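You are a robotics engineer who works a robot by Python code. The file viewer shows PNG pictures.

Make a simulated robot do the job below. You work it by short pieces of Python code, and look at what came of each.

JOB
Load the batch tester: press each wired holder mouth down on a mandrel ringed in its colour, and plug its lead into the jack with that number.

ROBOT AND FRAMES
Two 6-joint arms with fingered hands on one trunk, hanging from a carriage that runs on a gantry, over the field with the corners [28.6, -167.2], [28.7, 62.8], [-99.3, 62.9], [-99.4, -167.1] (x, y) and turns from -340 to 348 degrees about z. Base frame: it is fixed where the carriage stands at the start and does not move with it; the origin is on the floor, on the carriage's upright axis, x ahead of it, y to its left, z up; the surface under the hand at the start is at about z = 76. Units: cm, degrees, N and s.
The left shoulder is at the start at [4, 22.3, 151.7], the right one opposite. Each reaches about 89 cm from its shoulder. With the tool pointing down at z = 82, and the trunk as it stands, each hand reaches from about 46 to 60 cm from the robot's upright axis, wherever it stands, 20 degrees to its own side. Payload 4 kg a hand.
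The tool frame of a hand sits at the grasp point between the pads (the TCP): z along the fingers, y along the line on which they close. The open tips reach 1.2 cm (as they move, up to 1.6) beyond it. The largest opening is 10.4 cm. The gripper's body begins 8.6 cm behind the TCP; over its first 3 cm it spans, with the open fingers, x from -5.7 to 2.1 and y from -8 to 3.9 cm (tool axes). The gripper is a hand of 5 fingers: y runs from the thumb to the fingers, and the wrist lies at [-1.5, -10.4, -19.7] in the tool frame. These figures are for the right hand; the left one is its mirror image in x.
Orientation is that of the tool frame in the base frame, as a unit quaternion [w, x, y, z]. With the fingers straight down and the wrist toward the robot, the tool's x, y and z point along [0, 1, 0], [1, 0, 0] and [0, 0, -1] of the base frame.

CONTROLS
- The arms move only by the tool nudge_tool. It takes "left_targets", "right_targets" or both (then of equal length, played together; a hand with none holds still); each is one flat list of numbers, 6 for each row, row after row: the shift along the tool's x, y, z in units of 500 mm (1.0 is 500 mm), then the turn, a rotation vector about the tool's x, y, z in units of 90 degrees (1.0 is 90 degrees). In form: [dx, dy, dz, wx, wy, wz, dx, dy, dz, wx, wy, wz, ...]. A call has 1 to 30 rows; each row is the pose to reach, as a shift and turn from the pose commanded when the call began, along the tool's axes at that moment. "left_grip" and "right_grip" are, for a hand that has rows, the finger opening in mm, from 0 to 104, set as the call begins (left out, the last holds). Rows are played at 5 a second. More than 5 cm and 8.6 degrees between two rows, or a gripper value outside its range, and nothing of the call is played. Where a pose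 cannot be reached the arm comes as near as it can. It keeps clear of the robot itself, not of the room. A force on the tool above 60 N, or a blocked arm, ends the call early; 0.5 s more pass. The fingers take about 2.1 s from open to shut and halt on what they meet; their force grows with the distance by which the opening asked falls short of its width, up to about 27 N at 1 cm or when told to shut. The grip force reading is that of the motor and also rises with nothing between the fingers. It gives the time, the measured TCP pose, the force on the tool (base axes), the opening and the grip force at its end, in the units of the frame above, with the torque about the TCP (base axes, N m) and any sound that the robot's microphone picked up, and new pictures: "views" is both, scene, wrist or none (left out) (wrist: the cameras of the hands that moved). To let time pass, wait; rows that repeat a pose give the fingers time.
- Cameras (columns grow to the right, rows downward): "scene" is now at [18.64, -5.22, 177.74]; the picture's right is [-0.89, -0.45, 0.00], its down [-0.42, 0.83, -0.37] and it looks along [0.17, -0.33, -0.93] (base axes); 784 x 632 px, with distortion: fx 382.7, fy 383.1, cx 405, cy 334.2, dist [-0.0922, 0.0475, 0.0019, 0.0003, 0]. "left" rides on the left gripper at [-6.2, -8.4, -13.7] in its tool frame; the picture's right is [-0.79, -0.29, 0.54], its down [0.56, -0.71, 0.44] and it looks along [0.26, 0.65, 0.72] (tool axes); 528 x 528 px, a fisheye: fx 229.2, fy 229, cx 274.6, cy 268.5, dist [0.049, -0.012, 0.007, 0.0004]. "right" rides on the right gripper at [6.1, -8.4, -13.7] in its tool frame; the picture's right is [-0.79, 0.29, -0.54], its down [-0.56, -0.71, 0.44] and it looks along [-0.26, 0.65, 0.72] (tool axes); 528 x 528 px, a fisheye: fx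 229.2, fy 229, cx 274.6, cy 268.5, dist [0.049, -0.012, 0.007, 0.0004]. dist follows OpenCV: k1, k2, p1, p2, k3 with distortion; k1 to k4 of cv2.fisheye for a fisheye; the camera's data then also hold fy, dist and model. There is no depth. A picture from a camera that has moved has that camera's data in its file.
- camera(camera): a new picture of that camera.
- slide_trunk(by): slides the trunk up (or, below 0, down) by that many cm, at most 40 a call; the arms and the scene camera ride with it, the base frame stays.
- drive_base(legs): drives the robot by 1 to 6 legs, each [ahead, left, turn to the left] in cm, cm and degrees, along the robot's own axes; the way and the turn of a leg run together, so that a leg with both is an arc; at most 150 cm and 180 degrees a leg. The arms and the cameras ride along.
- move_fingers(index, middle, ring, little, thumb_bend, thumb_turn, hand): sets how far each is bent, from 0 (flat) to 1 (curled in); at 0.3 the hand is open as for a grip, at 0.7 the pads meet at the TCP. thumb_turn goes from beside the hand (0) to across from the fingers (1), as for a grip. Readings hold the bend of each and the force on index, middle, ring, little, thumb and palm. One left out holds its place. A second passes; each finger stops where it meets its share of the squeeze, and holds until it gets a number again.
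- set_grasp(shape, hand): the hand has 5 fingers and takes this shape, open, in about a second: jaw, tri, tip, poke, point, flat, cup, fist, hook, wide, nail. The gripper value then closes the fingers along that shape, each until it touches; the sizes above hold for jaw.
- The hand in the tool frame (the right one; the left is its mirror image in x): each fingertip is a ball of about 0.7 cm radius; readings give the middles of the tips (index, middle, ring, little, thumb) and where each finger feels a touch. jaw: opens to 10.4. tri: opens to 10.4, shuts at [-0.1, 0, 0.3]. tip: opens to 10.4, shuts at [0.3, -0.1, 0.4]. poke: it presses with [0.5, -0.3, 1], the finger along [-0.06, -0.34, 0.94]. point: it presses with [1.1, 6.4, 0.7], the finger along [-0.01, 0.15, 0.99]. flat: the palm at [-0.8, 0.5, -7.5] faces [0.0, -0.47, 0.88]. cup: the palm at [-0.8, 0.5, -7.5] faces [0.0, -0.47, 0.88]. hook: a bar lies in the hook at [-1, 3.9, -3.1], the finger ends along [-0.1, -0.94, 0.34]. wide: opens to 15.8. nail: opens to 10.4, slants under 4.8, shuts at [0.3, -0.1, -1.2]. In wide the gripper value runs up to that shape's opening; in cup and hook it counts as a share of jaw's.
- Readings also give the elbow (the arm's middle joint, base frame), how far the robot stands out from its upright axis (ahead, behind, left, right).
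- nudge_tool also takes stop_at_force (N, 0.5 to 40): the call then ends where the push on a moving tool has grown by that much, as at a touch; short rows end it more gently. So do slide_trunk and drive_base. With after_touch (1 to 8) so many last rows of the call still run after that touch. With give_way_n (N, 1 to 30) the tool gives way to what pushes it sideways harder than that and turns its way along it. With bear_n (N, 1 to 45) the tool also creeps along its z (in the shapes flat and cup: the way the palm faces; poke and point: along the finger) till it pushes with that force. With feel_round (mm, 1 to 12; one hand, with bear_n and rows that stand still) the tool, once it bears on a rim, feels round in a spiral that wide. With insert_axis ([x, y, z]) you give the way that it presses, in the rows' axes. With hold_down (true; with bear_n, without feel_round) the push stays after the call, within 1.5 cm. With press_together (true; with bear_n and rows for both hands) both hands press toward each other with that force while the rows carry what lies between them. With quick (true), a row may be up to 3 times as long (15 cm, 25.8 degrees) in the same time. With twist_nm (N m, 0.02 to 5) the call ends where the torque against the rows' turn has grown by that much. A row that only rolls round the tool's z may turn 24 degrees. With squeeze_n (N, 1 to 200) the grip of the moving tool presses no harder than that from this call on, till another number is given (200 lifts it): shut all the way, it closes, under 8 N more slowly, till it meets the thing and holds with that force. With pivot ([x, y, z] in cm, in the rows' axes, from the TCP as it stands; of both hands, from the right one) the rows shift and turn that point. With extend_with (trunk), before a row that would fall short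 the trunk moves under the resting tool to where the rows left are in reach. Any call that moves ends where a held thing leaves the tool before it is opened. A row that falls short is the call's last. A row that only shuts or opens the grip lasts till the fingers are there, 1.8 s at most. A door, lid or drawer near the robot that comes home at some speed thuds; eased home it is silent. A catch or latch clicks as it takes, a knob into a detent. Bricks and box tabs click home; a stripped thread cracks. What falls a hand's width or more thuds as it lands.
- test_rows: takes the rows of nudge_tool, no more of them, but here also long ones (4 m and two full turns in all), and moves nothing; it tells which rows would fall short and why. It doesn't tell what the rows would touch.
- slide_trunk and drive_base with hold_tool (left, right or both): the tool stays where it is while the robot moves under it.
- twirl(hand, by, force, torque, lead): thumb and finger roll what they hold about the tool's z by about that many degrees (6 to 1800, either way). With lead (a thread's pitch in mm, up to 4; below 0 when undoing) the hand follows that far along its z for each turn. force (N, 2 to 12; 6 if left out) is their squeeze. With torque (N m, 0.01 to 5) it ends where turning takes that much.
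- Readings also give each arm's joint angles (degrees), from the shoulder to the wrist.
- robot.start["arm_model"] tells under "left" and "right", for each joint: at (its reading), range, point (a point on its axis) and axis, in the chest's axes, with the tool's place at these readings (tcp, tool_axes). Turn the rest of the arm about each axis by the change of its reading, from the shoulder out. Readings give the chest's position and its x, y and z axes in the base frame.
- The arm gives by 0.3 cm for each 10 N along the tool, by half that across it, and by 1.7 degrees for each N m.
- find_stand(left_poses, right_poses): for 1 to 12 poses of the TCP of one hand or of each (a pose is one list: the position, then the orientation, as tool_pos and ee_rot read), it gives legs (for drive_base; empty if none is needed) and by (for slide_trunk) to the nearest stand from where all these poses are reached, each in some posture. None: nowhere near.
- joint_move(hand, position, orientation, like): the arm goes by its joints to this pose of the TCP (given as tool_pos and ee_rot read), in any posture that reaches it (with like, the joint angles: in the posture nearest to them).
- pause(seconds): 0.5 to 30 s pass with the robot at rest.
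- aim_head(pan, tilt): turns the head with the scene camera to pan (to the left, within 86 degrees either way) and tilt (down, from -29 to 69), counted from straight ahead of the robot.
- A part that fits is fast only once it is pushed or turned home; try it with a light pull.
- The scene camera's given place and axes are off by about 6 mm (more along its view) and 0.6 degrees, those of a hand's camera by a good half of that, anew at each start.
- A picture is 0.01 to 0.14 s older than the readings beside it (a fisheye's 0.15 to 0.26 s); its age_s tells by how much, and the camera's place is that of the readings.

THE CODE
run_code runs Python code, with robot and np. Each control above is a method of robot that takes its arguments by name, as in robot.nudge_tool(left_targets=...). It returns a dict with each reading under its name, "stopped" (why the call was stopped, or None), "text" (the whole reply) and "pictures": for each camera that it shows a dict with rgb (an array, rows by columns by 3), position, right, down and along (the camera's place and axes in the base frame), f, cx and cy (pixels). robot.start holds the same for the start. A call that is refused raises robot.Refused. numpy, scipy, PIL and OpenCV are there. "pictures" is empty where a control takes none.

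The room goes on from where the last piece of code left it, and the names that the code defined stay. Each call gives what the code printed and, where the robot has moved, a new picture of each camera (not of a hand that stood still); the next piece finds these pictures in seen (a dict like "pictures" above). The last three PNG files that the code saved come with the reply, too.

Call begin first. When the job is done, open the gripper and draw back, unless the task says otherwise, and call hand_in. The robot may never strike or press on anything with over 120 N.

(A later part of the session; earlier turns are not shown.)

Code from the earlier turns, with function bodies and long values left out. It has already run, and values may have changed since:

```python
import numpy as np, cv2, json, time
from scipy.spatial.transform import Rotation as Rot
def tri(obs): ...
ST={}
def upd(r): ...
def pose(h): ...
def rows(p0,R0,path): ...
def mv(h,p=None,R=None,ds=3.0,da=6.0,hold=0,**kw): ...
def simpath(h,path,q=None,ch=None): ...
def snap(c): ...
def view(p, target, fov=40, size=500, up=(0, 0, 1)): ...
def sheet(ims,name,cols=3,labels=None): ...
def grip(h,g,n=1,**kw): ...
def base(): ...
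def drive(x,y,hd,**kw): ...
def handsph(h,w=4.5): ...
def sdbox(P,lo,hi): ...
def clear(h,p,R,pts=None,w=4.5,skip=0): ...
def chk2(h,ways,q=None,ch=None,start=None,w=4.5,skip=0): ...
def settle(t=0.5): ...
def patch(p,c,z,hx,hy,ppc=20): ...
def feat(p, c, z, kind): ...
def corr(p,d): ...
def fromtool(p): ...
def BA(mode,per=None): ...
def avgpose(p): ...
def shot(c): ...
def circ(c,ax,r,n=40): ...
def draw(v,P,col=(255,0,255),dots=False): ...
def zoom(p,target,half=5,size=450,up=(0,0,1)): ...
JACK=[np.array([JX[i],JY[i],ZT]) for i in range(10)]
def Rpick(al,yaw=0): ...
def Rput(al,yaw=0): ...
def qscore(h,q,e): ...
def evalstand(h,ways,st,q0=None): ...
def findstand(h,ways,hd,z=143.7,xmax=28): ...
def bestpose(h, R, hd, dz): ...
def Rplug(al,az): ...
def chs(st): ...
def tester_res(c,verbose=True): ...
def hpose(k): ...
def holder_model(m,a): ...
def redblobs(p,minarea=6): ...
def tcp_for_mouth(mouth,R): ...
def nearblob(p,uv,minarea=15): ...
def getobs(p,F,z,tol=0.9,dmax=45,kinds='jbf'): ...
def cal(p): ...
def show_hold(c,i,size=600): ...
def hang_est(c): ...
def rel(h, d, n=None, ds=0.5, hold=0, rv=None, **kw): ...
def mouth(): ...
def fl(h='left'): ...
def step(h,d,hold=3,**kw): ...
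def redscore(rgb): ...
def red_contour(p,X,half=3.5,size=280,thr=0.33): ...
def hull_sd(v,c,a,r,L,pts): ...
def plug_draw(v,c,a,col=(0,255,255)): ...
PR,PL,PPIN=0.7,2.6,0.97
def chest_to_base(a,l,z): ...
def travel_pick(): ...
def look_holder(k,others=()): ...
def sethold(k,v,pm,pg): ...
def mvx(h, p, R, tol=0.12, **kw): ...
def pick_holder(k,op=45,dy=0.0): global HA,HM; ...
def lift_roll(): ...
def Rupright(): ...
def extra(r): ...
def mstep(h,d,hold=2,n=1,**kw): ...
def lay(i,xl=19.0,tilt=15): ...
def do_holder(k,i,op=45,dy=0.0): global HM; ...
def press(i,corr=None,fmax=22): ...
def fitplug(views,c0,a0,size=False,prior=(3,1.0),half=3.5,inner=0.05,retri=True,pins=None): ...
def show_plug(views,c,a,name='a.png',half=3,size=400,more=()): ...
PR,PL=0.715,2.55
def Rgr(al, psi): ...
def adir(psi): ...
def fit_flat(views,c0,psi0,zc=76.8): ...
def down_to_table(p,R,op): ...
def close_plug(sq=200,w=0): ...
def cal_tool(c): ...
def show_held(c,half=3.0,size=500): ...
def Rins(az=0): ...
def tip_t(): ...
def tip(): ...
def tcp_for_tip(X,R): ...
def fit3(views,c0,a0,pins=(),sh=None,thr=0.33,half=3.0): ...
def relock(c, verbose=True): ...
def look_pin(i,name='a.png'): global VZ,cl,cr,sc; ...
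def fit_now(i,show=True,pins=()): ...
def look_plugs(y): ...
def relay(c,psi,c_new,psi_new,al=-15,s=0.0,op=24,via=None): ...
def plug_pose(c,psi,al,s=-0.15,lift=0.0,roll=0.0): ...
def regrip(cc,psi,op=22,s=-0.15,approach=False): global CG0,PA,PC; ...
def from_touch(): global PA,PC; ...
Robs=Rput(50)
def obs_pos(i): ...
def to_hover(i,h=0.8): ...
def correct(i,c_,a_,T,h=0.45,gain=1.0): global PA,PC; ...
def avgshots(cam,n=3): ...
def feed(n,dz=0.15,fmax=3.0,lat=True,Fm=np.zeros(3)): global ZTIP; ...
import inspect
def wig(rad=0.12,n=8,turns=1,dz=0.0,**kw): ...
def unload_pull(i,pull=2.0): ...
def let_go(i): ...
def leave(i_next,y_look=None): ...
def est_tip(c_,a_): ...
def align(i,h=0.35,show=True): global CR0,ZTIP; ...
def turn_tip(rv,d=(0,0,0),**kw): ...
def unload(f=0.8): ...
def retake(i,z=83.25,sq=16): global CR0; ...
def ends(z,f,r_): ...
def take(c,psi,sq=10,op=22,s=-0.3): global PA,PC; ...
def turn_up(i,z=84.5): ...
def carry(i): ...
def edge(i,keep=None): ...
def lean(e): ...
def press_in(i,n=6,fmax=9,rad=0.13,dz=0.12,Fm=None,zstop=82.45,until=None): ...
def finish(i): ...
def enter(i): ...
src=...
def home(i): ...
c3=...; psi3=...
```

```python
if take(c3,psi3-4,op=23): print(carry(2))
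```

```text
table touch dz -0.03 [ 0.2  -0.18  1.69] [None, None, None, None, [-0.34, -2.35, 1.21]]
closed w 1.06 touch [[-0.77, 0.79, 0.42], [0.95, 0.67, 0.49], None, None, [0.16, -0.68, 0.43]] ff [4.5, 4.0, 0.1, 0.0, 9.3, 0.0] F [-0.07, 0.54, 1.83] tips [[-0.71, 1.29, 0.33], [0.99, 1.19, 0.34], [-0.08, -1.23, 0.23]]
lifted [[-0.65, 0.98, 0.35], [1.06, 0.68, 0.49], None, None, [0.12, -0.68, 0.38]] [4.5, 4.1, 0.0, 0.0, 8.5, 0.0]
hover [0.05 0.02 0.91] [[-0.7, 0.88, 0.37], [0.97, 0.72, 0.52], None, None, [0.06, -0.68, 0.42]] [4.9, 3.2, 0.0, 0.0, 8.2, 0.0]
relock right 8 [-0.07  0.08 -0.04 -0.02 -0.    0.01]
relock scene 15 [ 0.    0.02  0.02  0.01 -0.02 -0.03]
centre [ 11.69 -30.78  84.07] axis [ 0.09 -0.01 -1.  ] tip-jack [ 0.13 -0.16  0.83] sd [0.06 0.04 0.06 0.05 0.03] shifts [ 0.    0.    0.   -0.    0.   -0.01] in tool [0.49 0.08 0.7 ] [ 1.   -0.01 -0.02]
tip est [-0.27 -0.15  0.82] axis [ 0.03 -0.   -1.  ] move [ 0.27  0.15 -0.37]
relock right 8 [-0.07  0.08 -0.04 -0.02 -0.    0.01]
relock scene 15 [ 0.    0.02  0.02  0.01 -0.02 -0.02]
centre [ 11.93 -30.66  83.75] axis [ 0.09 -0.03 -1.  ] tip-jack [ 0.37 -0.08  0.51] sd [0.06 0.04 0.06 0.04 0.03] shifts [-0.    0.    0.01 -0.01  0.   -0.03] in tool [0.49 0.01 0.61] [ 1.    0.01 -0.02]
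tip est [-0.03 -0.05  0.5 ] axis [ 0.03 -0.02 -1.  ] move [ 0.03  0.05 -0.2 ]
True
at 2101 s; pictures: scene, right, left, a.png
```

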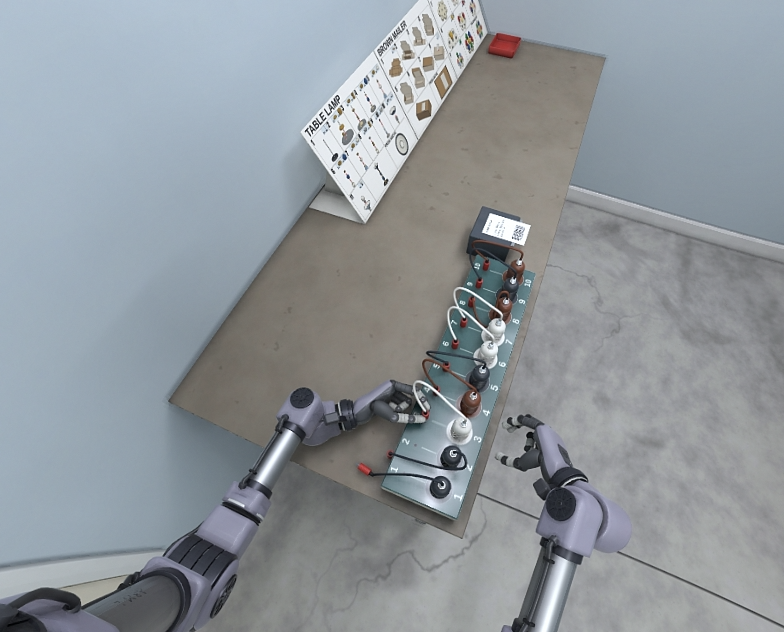

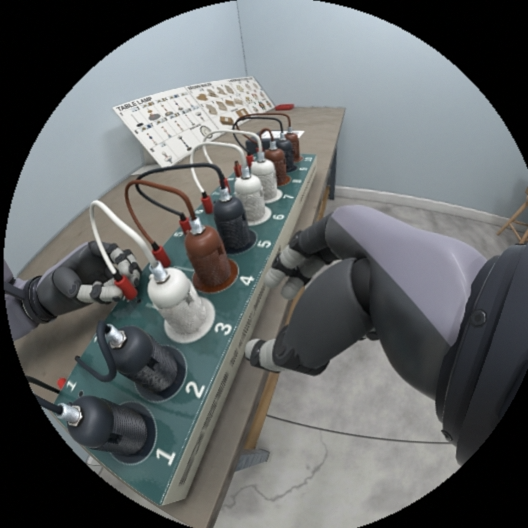

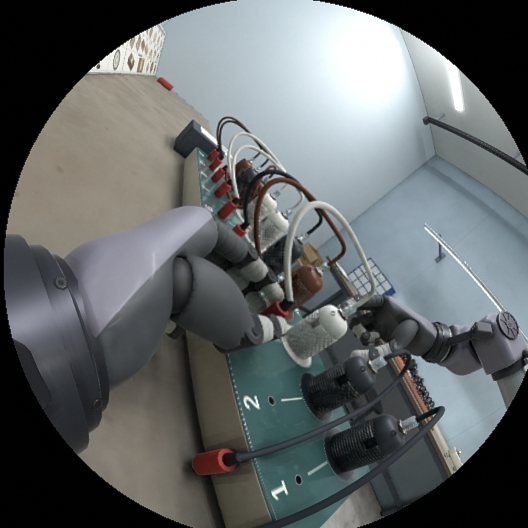

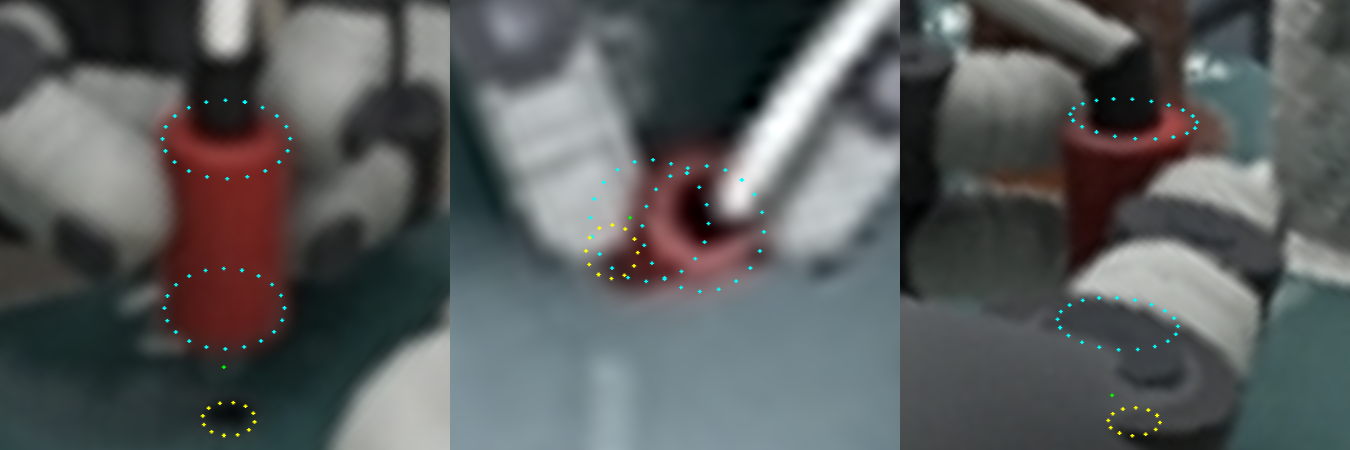

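```python
if enter(2): print(home(2))
```

```text
(327, (212, 363), (215, 361))
dy -0.13 (325, (228, 380), (228, 371))
cmd 0.18 tcp z 83.89 F [ 0.38  0.16 -0.46] T [0.0, 0.02, -0.02] ff [4.9, 3.1, 0.0, 0.0, 8.3] tz [0.38, 0.47, 0.44]
cmd 0.06 tcp z 83.86 F [ 0.21 -0.07 -0.53] T [0.0, 0.0, -0.01] ff [4.6, 3.8, 0.0, 0.1, 8.4] tz [0.41, 0.5, 0.39]
cmd -0.06 tcp z 83.71 F [-0.17  0.21 -0.03] T [0.0, -0.01, -0.02] ff [4.6, 3.3, 0.1, 0.1, 8.1] tz [0.38, 0.49, 0.35]
cmd -0.18 tcp z 83.60 F [0.18 0.29 1.42] T [0.02, 0.0, -0.01] ff [4.6, 3.4, 0.0, 0.1, 8.2] tz [0.35, 0.48, 0.38]
cmd -0.30 tcp z 83.51 F [0.06 0.2  2.29] T [0.03, 0.01, 0.02] ff [4.8, 3.1, 0.0, 0.0, 8.1] tz [0.38, 0.43, 0.41]
cmd -0.42 tcp z 83.41 F [0.18 0.19 3.19] T [0.05, 0.03, 0.0] ff [5.1, 3.0, 0.0, 0.1, 8.2] tz [0.37, 0.51, 0.38]
[ 12.75 -30.74  83.37] [ 0.49 -0.28  4.09] ff [4.9, 3.3, 0.0, 7.9] tz [0.48, 0.52, 0.4] edge 379 lean -3.0
[ 12.74 -30.71  83.35] [ 0.96 -0.06  3.35] ff [4.8, 3.5, 0.1, 7.8] tz [0.41, 0.57, 0.42] edge 384 lean -3.5
[ 12.53 -30.76  83.29] [ 0.38 -0.24  3.87] ff [5.0, 3.3, 0.0, 8.0] tz [0.36, 0.37, 0.42] edge 390 lean -2.5
entered? (391, (228, 374), (234, 372)) 83.29
[ 12.67 -30.71  83.14] [0.99 0.52 6.24] ff [4.9, 3.0, 0.0, 8.1] tz [0.37, 0.45, 0.37] edge 390 lean -3.5
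unloaded [0.49 0.35 0.97] (390, (224, 370), (234, 372))
free (391, (221, 387), (233, 372)) None
retake move [-0.36 -0.1   0.03] [ 1.06 -1.83 -0.06]
(390, (223, 391), (235, 371))
closed w 1.06 touch [[-0.59, 0.6, 0.2], [1.01, 0.64, 0.48], None, None, [-0.01, -0.88, 0.2]] ff [6.7, 7.5, 0.1, 0.1, 13.9, 0.0] F [-0.21, 0.06, 0.07] tips [[-0.57, 1.06, 0.44], [1.02, 1.12, 0.3], [-0.04, -1.44, 0.21]]
[-0.18 -0.39 -0.06] (388, (226, 363), (232, 378))
[-0.13 -0.3   0.05] (388, (226, 363), (233, 377))
[ 0.93 -0.59  0.04] (394, (226, 363), (232, 376))
[ 12.16 -30.98  83.4 ] [ 1.   -0.48  3.25] ff [7.6, 7.9, 0.0, 14.9] tz [0.22, 0.28, 0.29] edge 393 lean -8.0
[ 12.35 -30.88  83.28] [1.35 0.55 6.15] ff [7.2, 8.2, 0.1, 15.8] tz [0.18, 0.29, 0.22] edge 396 lean -5.5
[ 12.08 -30.88  83.14] [0.68 1.91 8.97] ff [7.3, 7.1, 0.0, 16.5] tz [0.19, 0.31, 0.28] edge 398 lean -1.5
[ 12.07 -30.83  83.12] [1.36 1.06 9.26] ff [6.9, 7.7, 0.1, 15.1] tz [0.25, 0.33, 0.26] edge 405 lean -5.5
[ 12.34 -30.96  82.98] [-0.21  0.83  7.08] ff [7.3, 7.8, 0.0, 15.6] tz [0.2, 0.3, 0.15] edge 412 lean -11.0
[ 12.12 -30.95  82.85] [-0.3   1.22  8.38] ff [7.2, 7.2, 0.1, 15.8] tz [0.23, 0.29, 0.12] edge 415 lean -5.5
   > heard snap
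[ 12.09 -30.93  82.88] [0.7  1.95 8.99] ff [7.1, 7.1, 0.4, 16.1] tz [0.17, 0.33, 0.19] edge 426 lean -2.0
snap True
bottom [ 12.1  -30.91  82.89] [0.1  1.29 8.36] 426
bottom [ 12.1  -30.88  82.87] [ 0.19  0.31 10.28] 429
   [ 12.01 -31.    82.74] [-0.17 -0.15  6.66]
   [ 12.14 -30.89  82.7 ] [-0.36 -0.77  3.43]
   [ 12.15 -30.85  82.73] [-1.12 -2.09  1.29]
   [ 12.03 -30.81  82.89] [-0.41 -1.68 -0.14]
   [ 12.05 -30.85  82.93] [-0.41  0.37 -0.32]
   [ 12.05 -30.85  82.94] [-0.48  0.61 -1.98]
  after pull (420, (228, 358), (241, 385)) [-0.21  0.45  0.25] (417, (234, 366), (241, 384))
pressed back [ 0.02 -0.69  5.02] 422
relock right 7 [-0.03  0.03 -0.07 -0.02  0.01  0.03]
relock scene 15 [-0.    0.02  0.02  0.01 -0.02 -0.03]
relock left 3 [-0.   -0.01  0.01  0.    0.    0.01]
True
at 2171 s; pictures: scene, left, b.png, a.png
```

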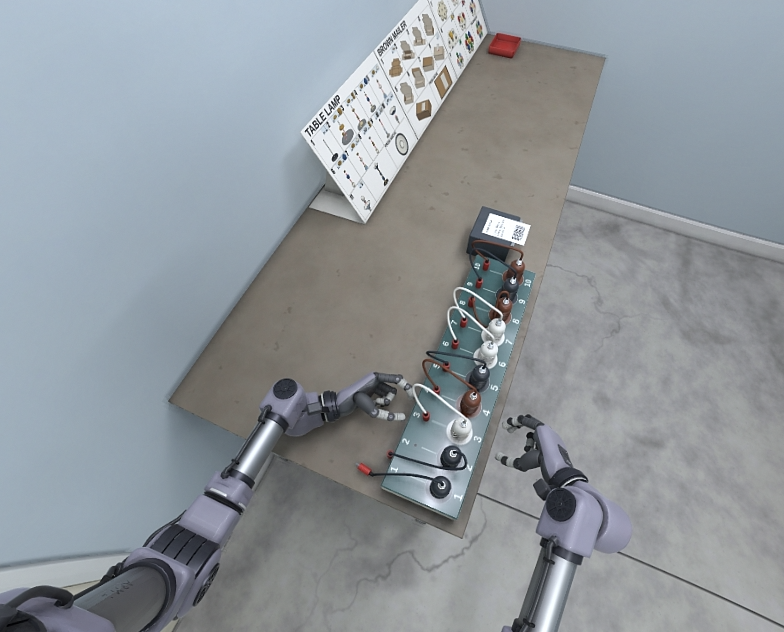

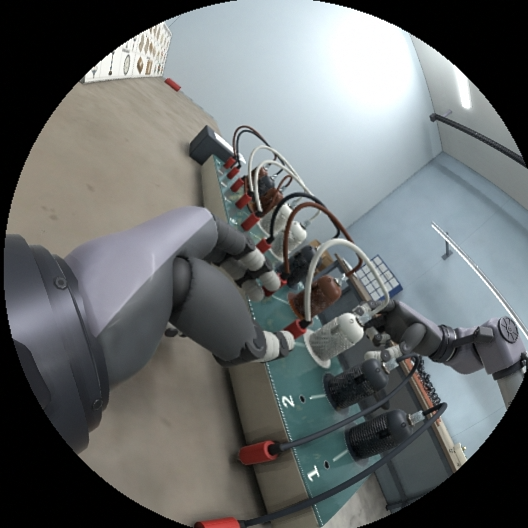

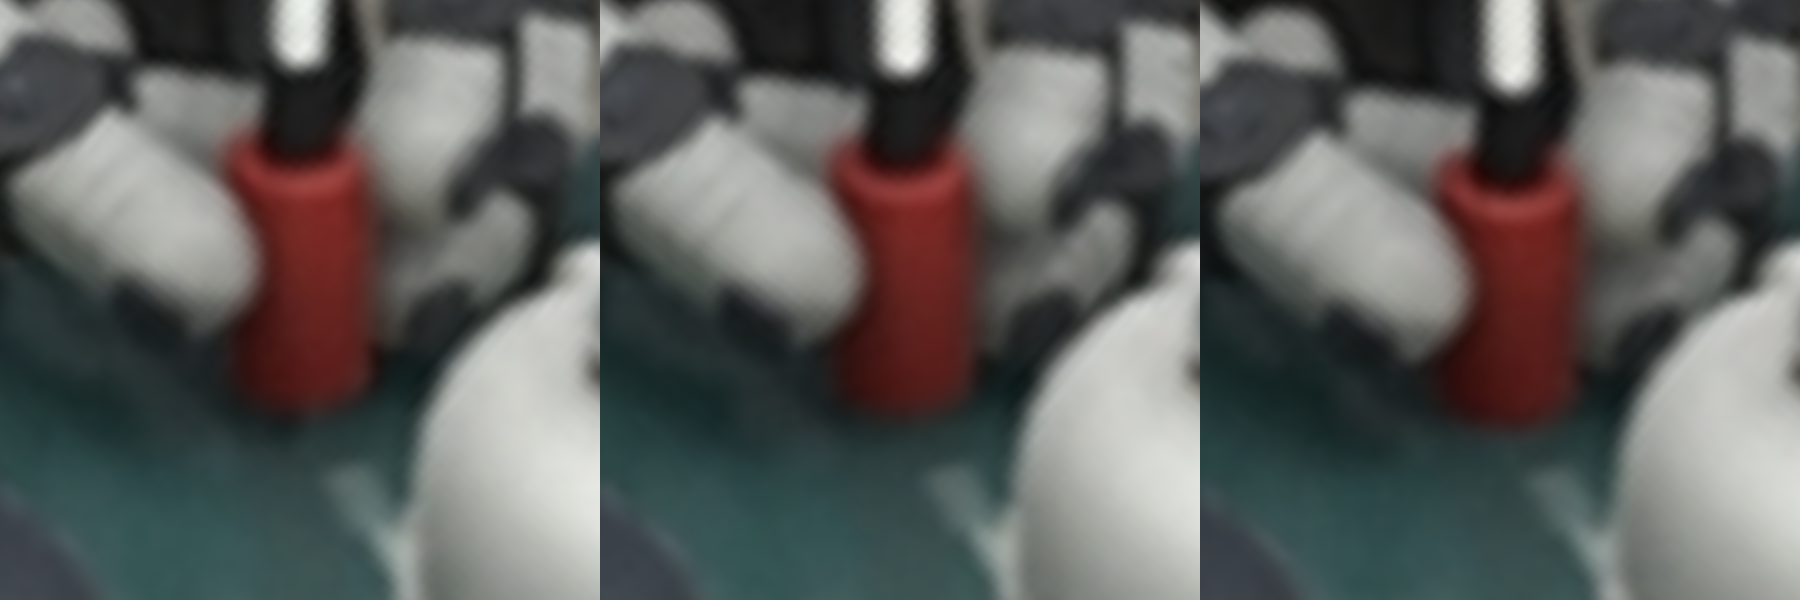

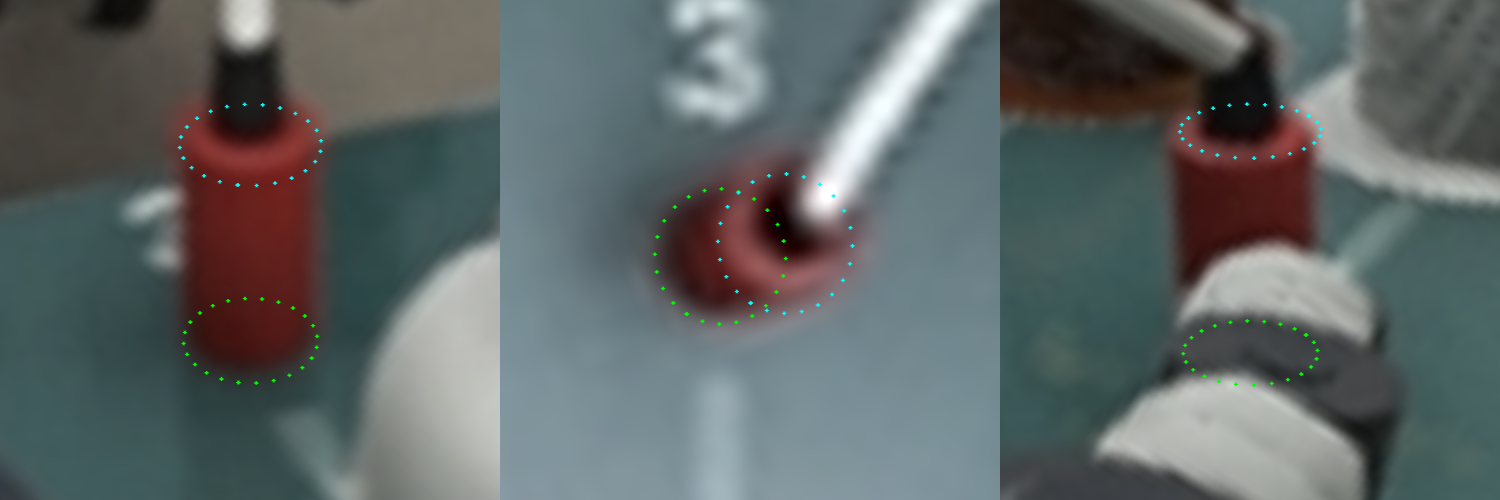

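```python
if leave(1):
    Vs=look_plugs(-21)
    mv('left',[30,-22,84],Rpick(50),hold=1); settle(); Vs.append(relock(shot('left'),False))
    sc=relock(shot('scene')); cr=relock(shot('right'))
    Z=[zoom(v,[16.5,-21.5,78],4,450) for v in Vs+[sc]]; sheet(Z,'a.png',4)
    ZL=[zoom(v,[10,-22,84],11,450) for v in [Vs[0],Vs[2],sc,cr]]; sheet(ZL,'b.png',4)
```

```text
base [ -8.1  19.3 -89.7]
relock scene 12 [-0.04  0.05  0.02  0.02  0.01 -0.02]
relock right 6 [-0.01  0.12 -0.03 -0.05 -0.01 -0.  ]
at 2192 s; pictures: scene, right, left, a.png, b.png
```

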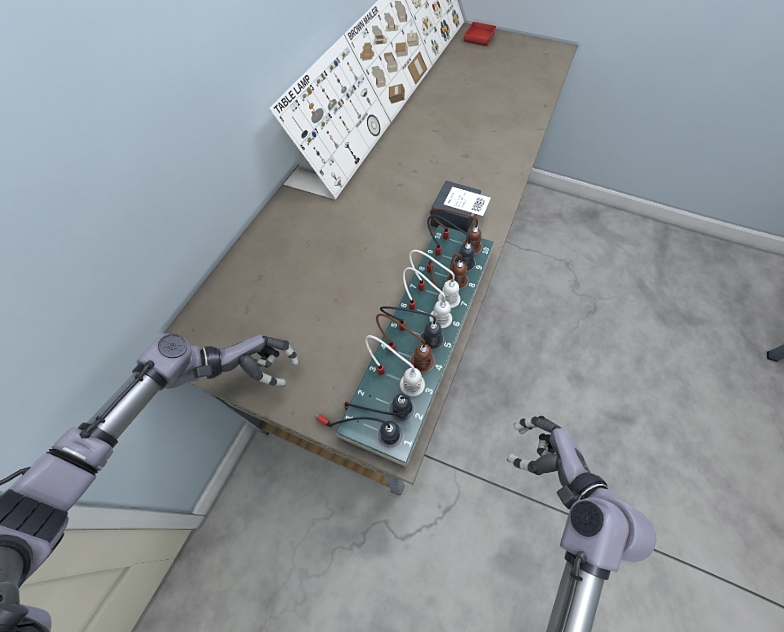

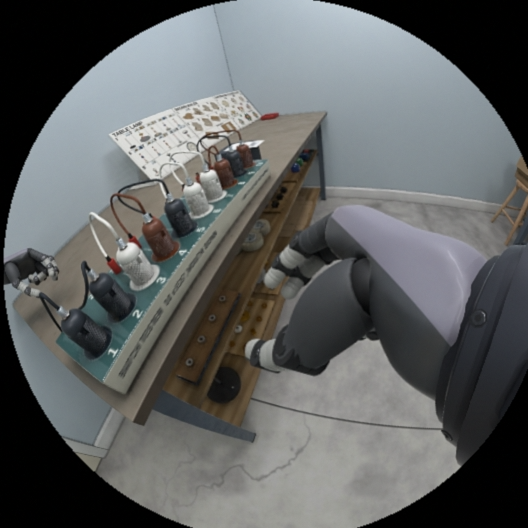

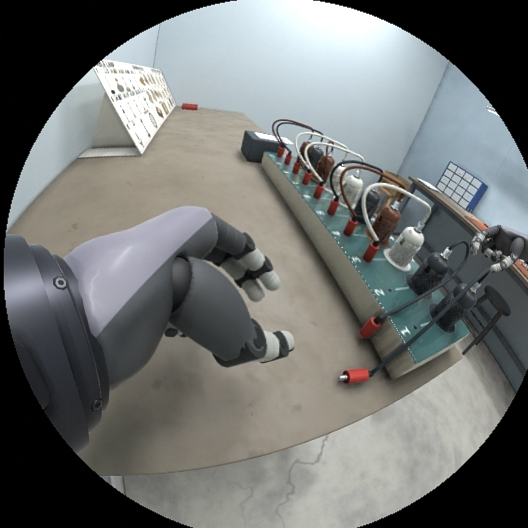

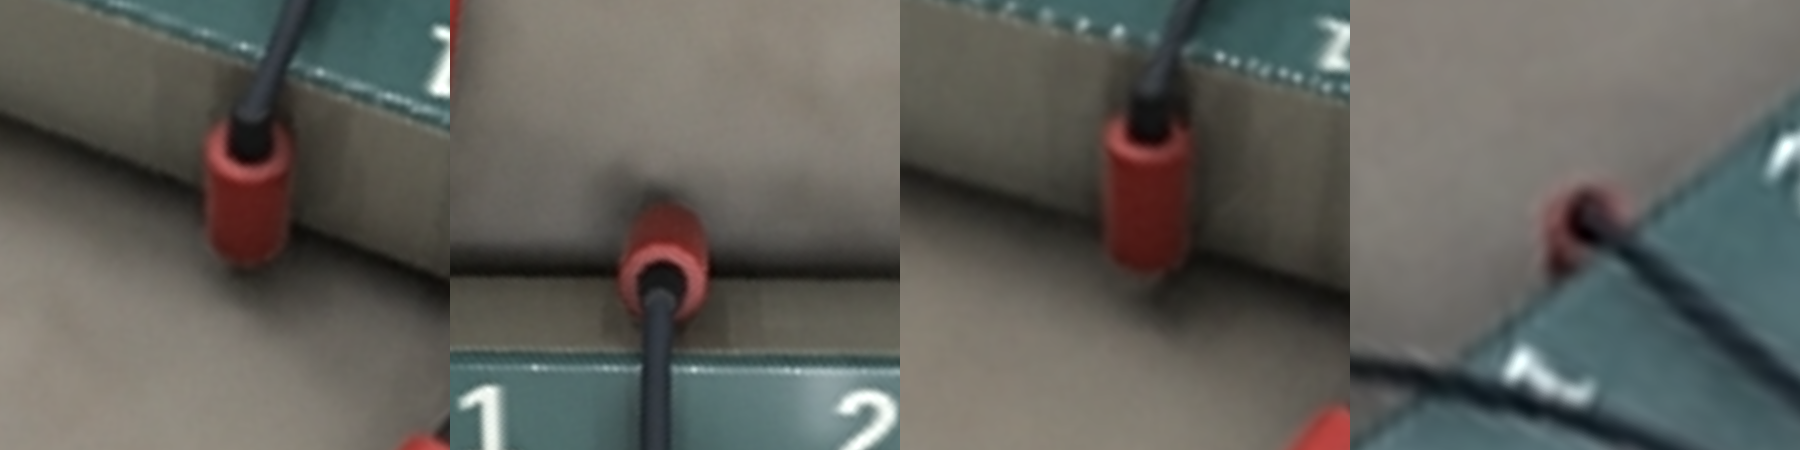

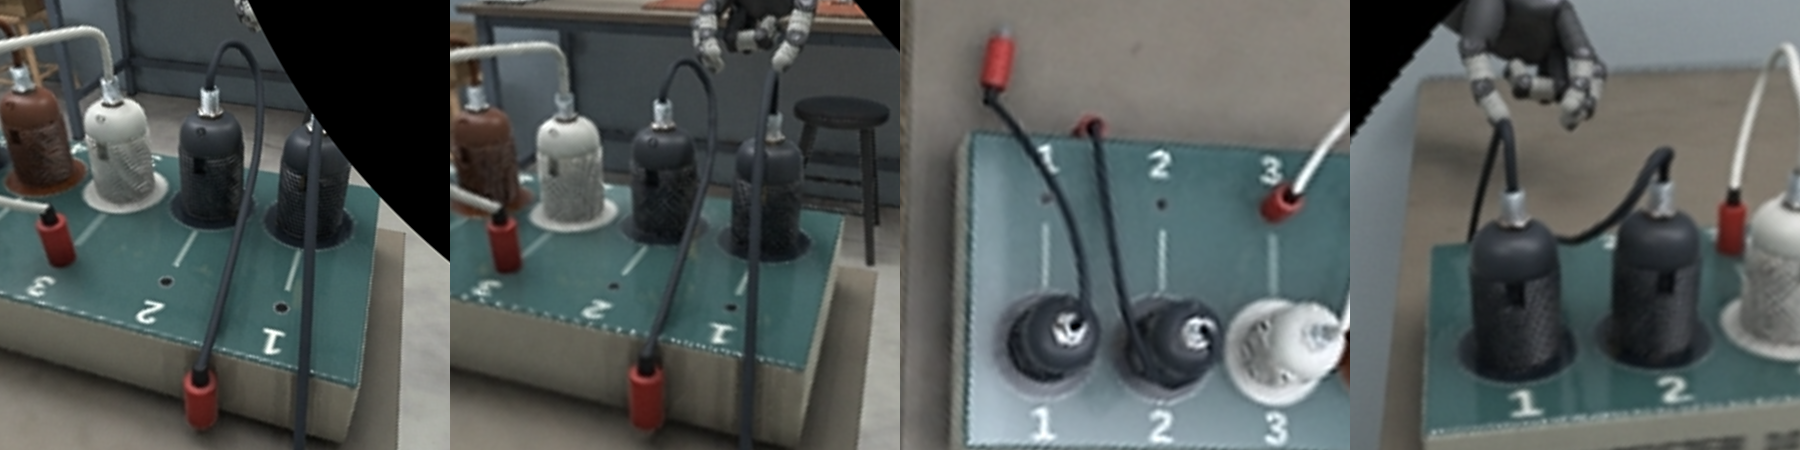

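```python
T2,e=tri([(Z[0],(250,145)),(Z[1],(213,283)),(Z[2],(249,138))]); print('top',T2,e)
c2,a2,sh,sd,offs=fit3(Vs,T2+[0.1,0,-1.27],[0.1,0,-1],thr=0.3); print(c2,a2,sd,'tip',c2+a2*(PL/2+PPIN),'top',c2-a2*PL/2)
show_plug(Vs,c2,a2)
print('tri',ST['left_fingertips'])
r=upd(robot.set_grasp(shape='tip',hand='left')); grip('left',24,8); print('tip',ST['left_fingertips'],ST['left_gripper_width'])
grip('left',12,5); print('tip12',ST['left_fingertips'],ST['left_gripper_width']); grip('left',24,5)
```

```text
top [ 15.85 -21.34  79.6 ] [array([-0.7,  3.6]), array([-0.6,  2.3]), array([-0.7, -1.8])]
[ 15.92 -21.34  78.38] [-0.02 -0.02 -1.  ] [0.08 0.04 0.12 0.02 0.02] tip [ 15.88 -21.38  76.13] top [ 15.94 -21.32  79.65]
tri [[-0.8, 2.46, 0.37], [1.08, 2.5, 0.4], [2.68, -0.82, -5.49], [4.21, -0.97, -6.25], [0.05, -2.53, 0.3]]
tip [[-0.73, 1.77, 0.37], [0.97, -0.32, -4.74], [2.68, -0.82, -5.49], [4.21, -0.97, -6.25], [0.03, -2.02, 0.29]] 2.52
tip12 [[-0.66, 1.19, 0.39], [0.97, -0.32, -4.74], [2.62, -0.68, -5.52], [4.18, -0.93, -6.18], [0.01, -1.49, 0.21]] 1.3
at 2200 s; pictures: scene, left, a.png
```

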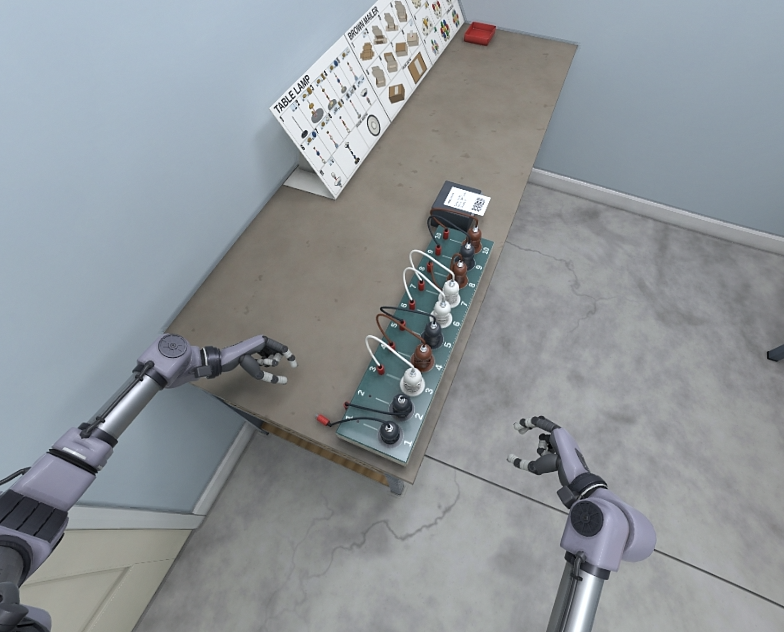

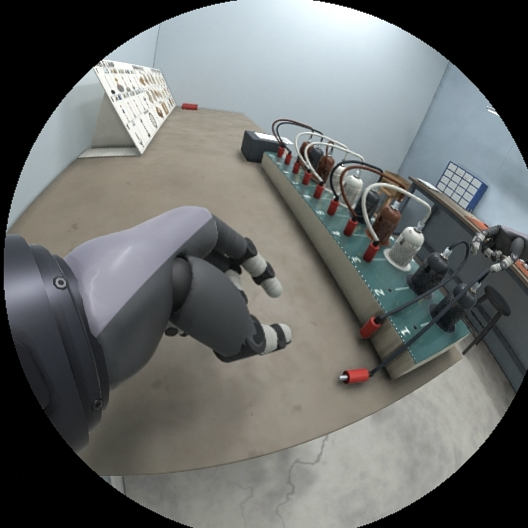

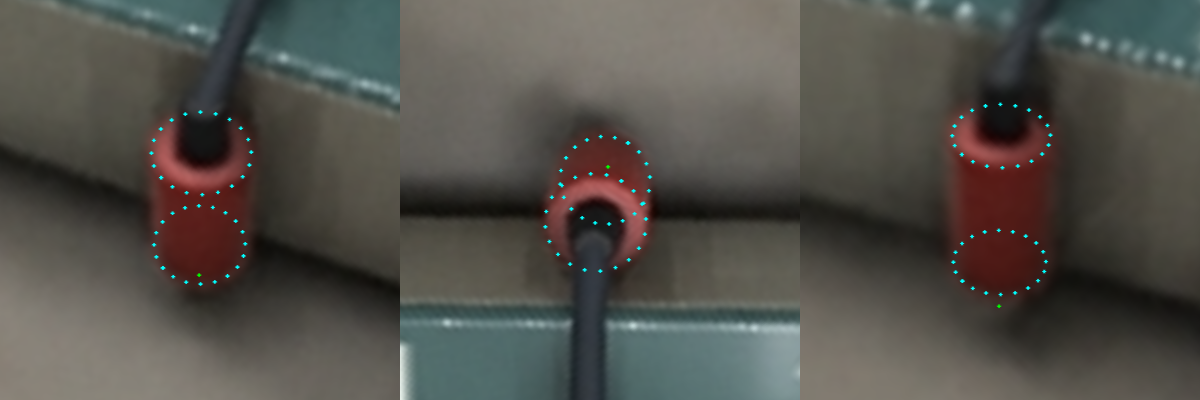

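```python
mid=np.array([-0.33,-0.15,0.30]); yp=np.array([-0.67,2.68,0.18]); yp/=np.linalg.norm(yp); zp=np.array([0,0,1.0]); zp-=yp*(zp@yp); zp/=np.linalg.norm(zp)
Mp=np.stack([np.cross(yp,zp),yp,zp],1)
def Rpinch(al): return Rplug(al,0)@Mp.T
R2=Rpinch(47); G2=np.array([15.95,-21.34,78.7]); p2=G2-R2@mid; print(p2,R2)
for nm,t in(('index',[-0.73,1.77,0.37]),('thumb',[0.03,-2.02,0.29]),('little kn',[5.3,2,-3.5]),('ring kn',[3.2,2,-2.6]),('mid kn',[1,2,-2]),('cam',[-6.2,-8.4,-13.7]),('thumb2',[0,-4.5,-4])): print(nm,p2+R2@t)
mv('left',[28,-22,90],R2,ds=1.5)
bx,by,bh=base(); r=upd(robot.drive_base(legs=[[0,float(4.7-bx),0]],hold_tool='left')); extra(r); print(base())
chk2('left',[(p2+[4,0,3],R2),(p2,R2),(p2+[0.4,0,5.6],R2),(p2+[-4,-3.3,5.3],R2)])
mv('right',obs_pos(1),Robs,ds=2,hold=1); settle()
```

```text
[ 16.42 -21.39  78.68] [[ 0.7   0.22 -0.68]
 [ 0.24 -0.97 -0.07]
 [-0.67 -0.12 -0.73]]
index [ 16.05 -23.3   78.69]
thumb [ 15.8  -19.44  78.69]
little kn [ 22.94 -21.81  77.43]
ring kn [ 20.86 -22.38  78.18]
mid kn [ 18.92 -22.95  79.23]
cam [ 19.56 -13.86  93.85]
thumb2 [ 18.15 -16.77  82.13]
(np.float64(4.74), np.float64(19.4), np.float64(-89.66195882324085))
left [ 20.42 -21.39  81.68] err 0.00 sig 8.0 rollmin 0 q [-15.   0. 110.  30. -55.  21.] clear table 3.6
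left [ 16.42 -21.39  78.68] err 0.00 sig 8.5 rollmin -7 q [-14.  -7. 104.  27. -51.  16.] clear tester -0.4
left [ 16.82 -21.39  84.28] err 0.00 sig 8.8 rollmin -8 q [-15.  -8. 114.  23. -60.  20.] clear tester 0.1
left [ 12.42 -24.69  83.98] err 0.00 sig 9.1 rollmin -16 q [-10. -16. 108.  16. -60.  18.] clear tester 0.9
at 2207 s; pictures: scene, right, left
```

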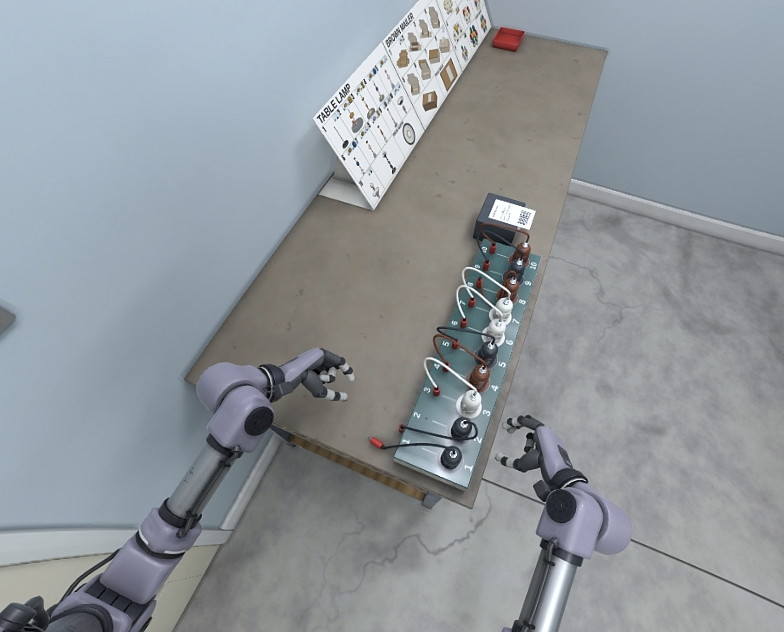

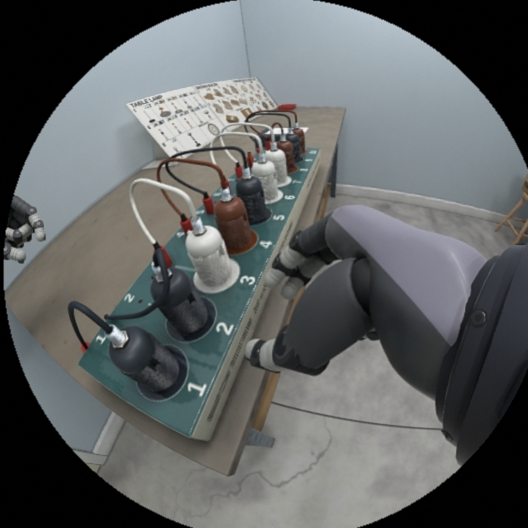

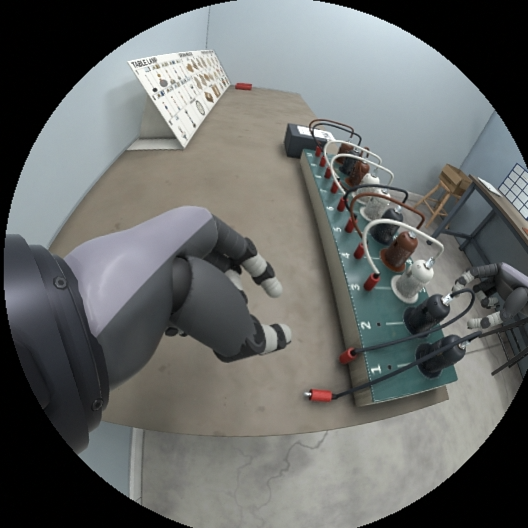

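```python
p0,R0=pose('left')
t=robot.test_rows(left_targets=rows(p0,R0,[(p2+[4,0,3],R2),(p2,R2),(p2+[0.4,0,5.6],R2),(p2+[-4,-3.3,5.3],R2),(p2+[-4,-3.3,4.2],R2)])); print(t['text'][:600])
print([ (j['range']) for j in robot.start['arm_model']['left']['joints']] if 'joints' in robot.start['arm_model']['left'] else robot.start['arm_model']['left'])
```

```text
left hand would fall short: row 4, 5 (row 4: the arm would meet the robot's body; short by 2.9 cm and 0.0 degrees; the last pose is in reach with the trunk moved by -5.0 cm; with extend_with the robot looks for a place from which the rows are in reach)
left fingertips at the last pose, as now bent (base frame): [[12.1, -26.6, 82.9], [16.3, -23.8, 85.7], [17.9, -23.0, 85.3], [19.4, -22.4, 84.7], [11.8, -22.8, 82.9]]
{'at': [30.95, -17.42, 0.0, 50.75, 155.98, 47.0, -164.98], 'range': [[-66.0, 170.0], [-23.0, 147.0], [0.0, 0.0], [2.0, 144.0], [-164.0, 164.0], [-115.0, 115.0], [-172.0, 172.0]], 'point': [[4.0, 15.24, 0.0], [4.0, 22.3, 0.0], [9.07, 19.21, -8.45], [23.48, 12.0, -26.6], [32.62, 9.42, -30.69], [51.8, -0.6, -34.17], [55.11, -0.6, -38.56]], 'axis': [[0.0, -1.0, 0.0], [0.8577, 0.0, 0.5142], [0.0, 0.0, 0.0], [-0.154, -0.9541, 0.2568], [-0.9746, 0.1894, 0.1195], [0.2068, 0.9659, 0.1559], [-0.6018, 0.0, 0.7986]], 'slides': [False, False, False, False, False, False, False], 'tcp': [62.24, -2.1, -53.9], 'tool_axes': [[-0.0001, 1.0, -0.0001], [1.0, 0.0001, 0.0], [0.0, -0.0001, -1.0]]}
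at 2207 s; pictures: scene
```

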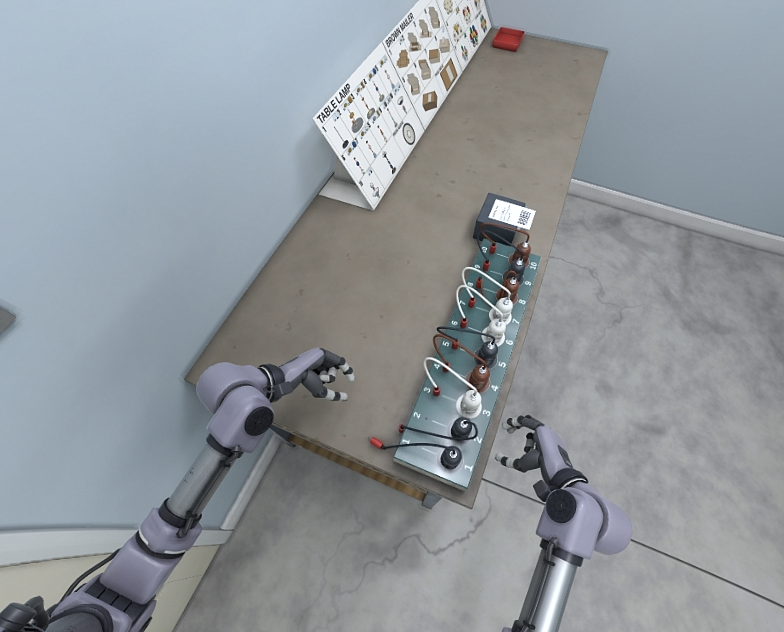

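```python
mv('right',pose('right')[0]+[-2,0,2],Rput(45),ds=1.5)
bx,by,bh=base(); r=upd(robot.drive_base(legs=[[-3.0,float(1.0-bx),0]],hold_tool='left')); extra(r); print(base())
p0,R0=pose('left')
t=robot.test_rows(left_targets=rows(p0,R0,[(p2+[4,0,3],R2),(p2,R2),(p2+[0.4,0,5.6],R2),(p2+[-4.6,-3.3,5.3],R2),(p2+[-4.6,-3.3,4.2],R2)])); print(t['text'][:400])
p0,R0=pose('right')
t=robot.test_rows(right_targets=rows(p0,R0,[(obs_pos(1),Robs)])); print(t['text'][:400])
```

```text
(np.float64(1.17), np.float64(22.32), np.float64(-89.66195882324085))
every row is in reach
left fingertips at the last pose, as now bent (base frame): [[11.4, -26.6, 82.9], [15.5, -23.7, 85.8], [17.1, -23.0, 85.3], [18.7, -22.3, 84.8], [11.1, -22.7, 83.0]]
right hand would fall short: row 1 (row 1: the arm would meet the robot's body; short by 1.7 cm and 1.0 degrees; the last pose is in reach with the trunk moved by 5.0 cm; with extend_with the robot looks for a place from which the rows are in reach)
right fingertips at the last pose, as now bent (base frame): [[-3.5, -28.3, 84.8], [-4.9, -28.3, 83.6], [-9.9, -24.7, 87.1], [-11.6, -24.5, 86.6], [-4
at 2210 s; pictures: scene, right
```

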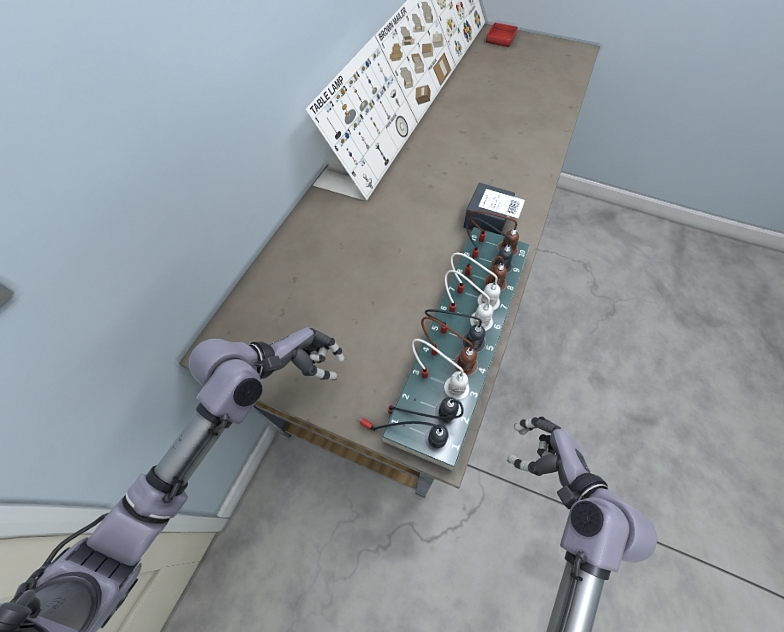

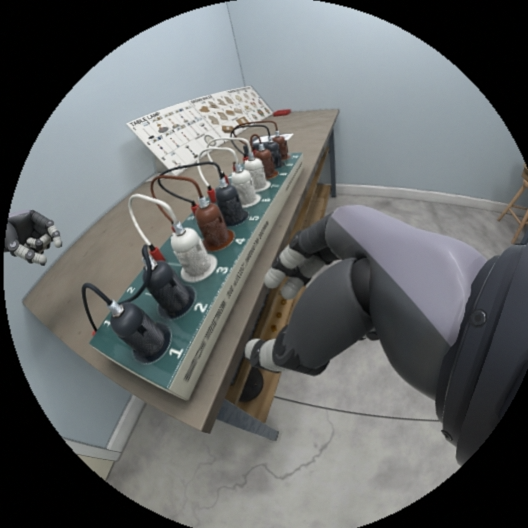

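```python
po=obs_pos(1)+[-2.5,0.5,1.5]
p0,R0=pose('right'); t=robot.test_rows(right_targets=rows(p0,R0,[(po,Robs)])); print(t['text'][:100])
if t['text'].startswith('every'): mv('right',po,Robs,ds=1.5,hold=1)
r=mv('left',p2+[4,0,3],R2,ds=1.2,stop_at_force=4,grip=22)
r=mv('left',p2+[1.6,0,0.3],R2,ds=0.5,hold=1,stop_at_force=3); settle()
cl=relock(shot('left')); cT=cal_tool(cl); d=p2-cT[0]; rv=np.degrees(Rot.from_matrix(R2@cT[1].T).as_rotvec()); print(d,rv)
r=rel('left',d+[0.45,0,0],rv=rv,ds=0.25,hold=2,stop_at_force=2); print(r.get('left_touch'),ST['left_fingertips'])
cl=relock(shot('left')); sc=relock(shot('scene')); cr=relock(shot('right'))
show_plug([cl,sc],c2,a2,size=500,more=[zoom(cr,JACK[1]+[0,0,1.2],5,500)])
```

```text
every row is in reach
right fingertips at the last pose, as now bent (base frame): [[-6.0, -27.8, 86
relock left 5 [ 0.02  0.05 -0.06  0.01  0.02  0.03]
[-1.56  0.   -0.38] [-0.11 -0.01 -0.2 ]
None [[-0.65, 1.71, 0.52], [0.97, -0.32, -4.74], [2.62, -0.68, -5.52], [4.19, -1.01, -6.23], [-0.04, -1.93, 0.32]]
relock left 3 [ 0.03  0.03 -0.    0.    0.02  0.03]
relock scene 12 [-0.01  0.04  0.    0.01  0.01  0.01]
relock right 8 [-0.03  0.09 -0.05 -0.02  0.   -0.01]
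at 2220 s; pictures: scene, right, left, a.png
```

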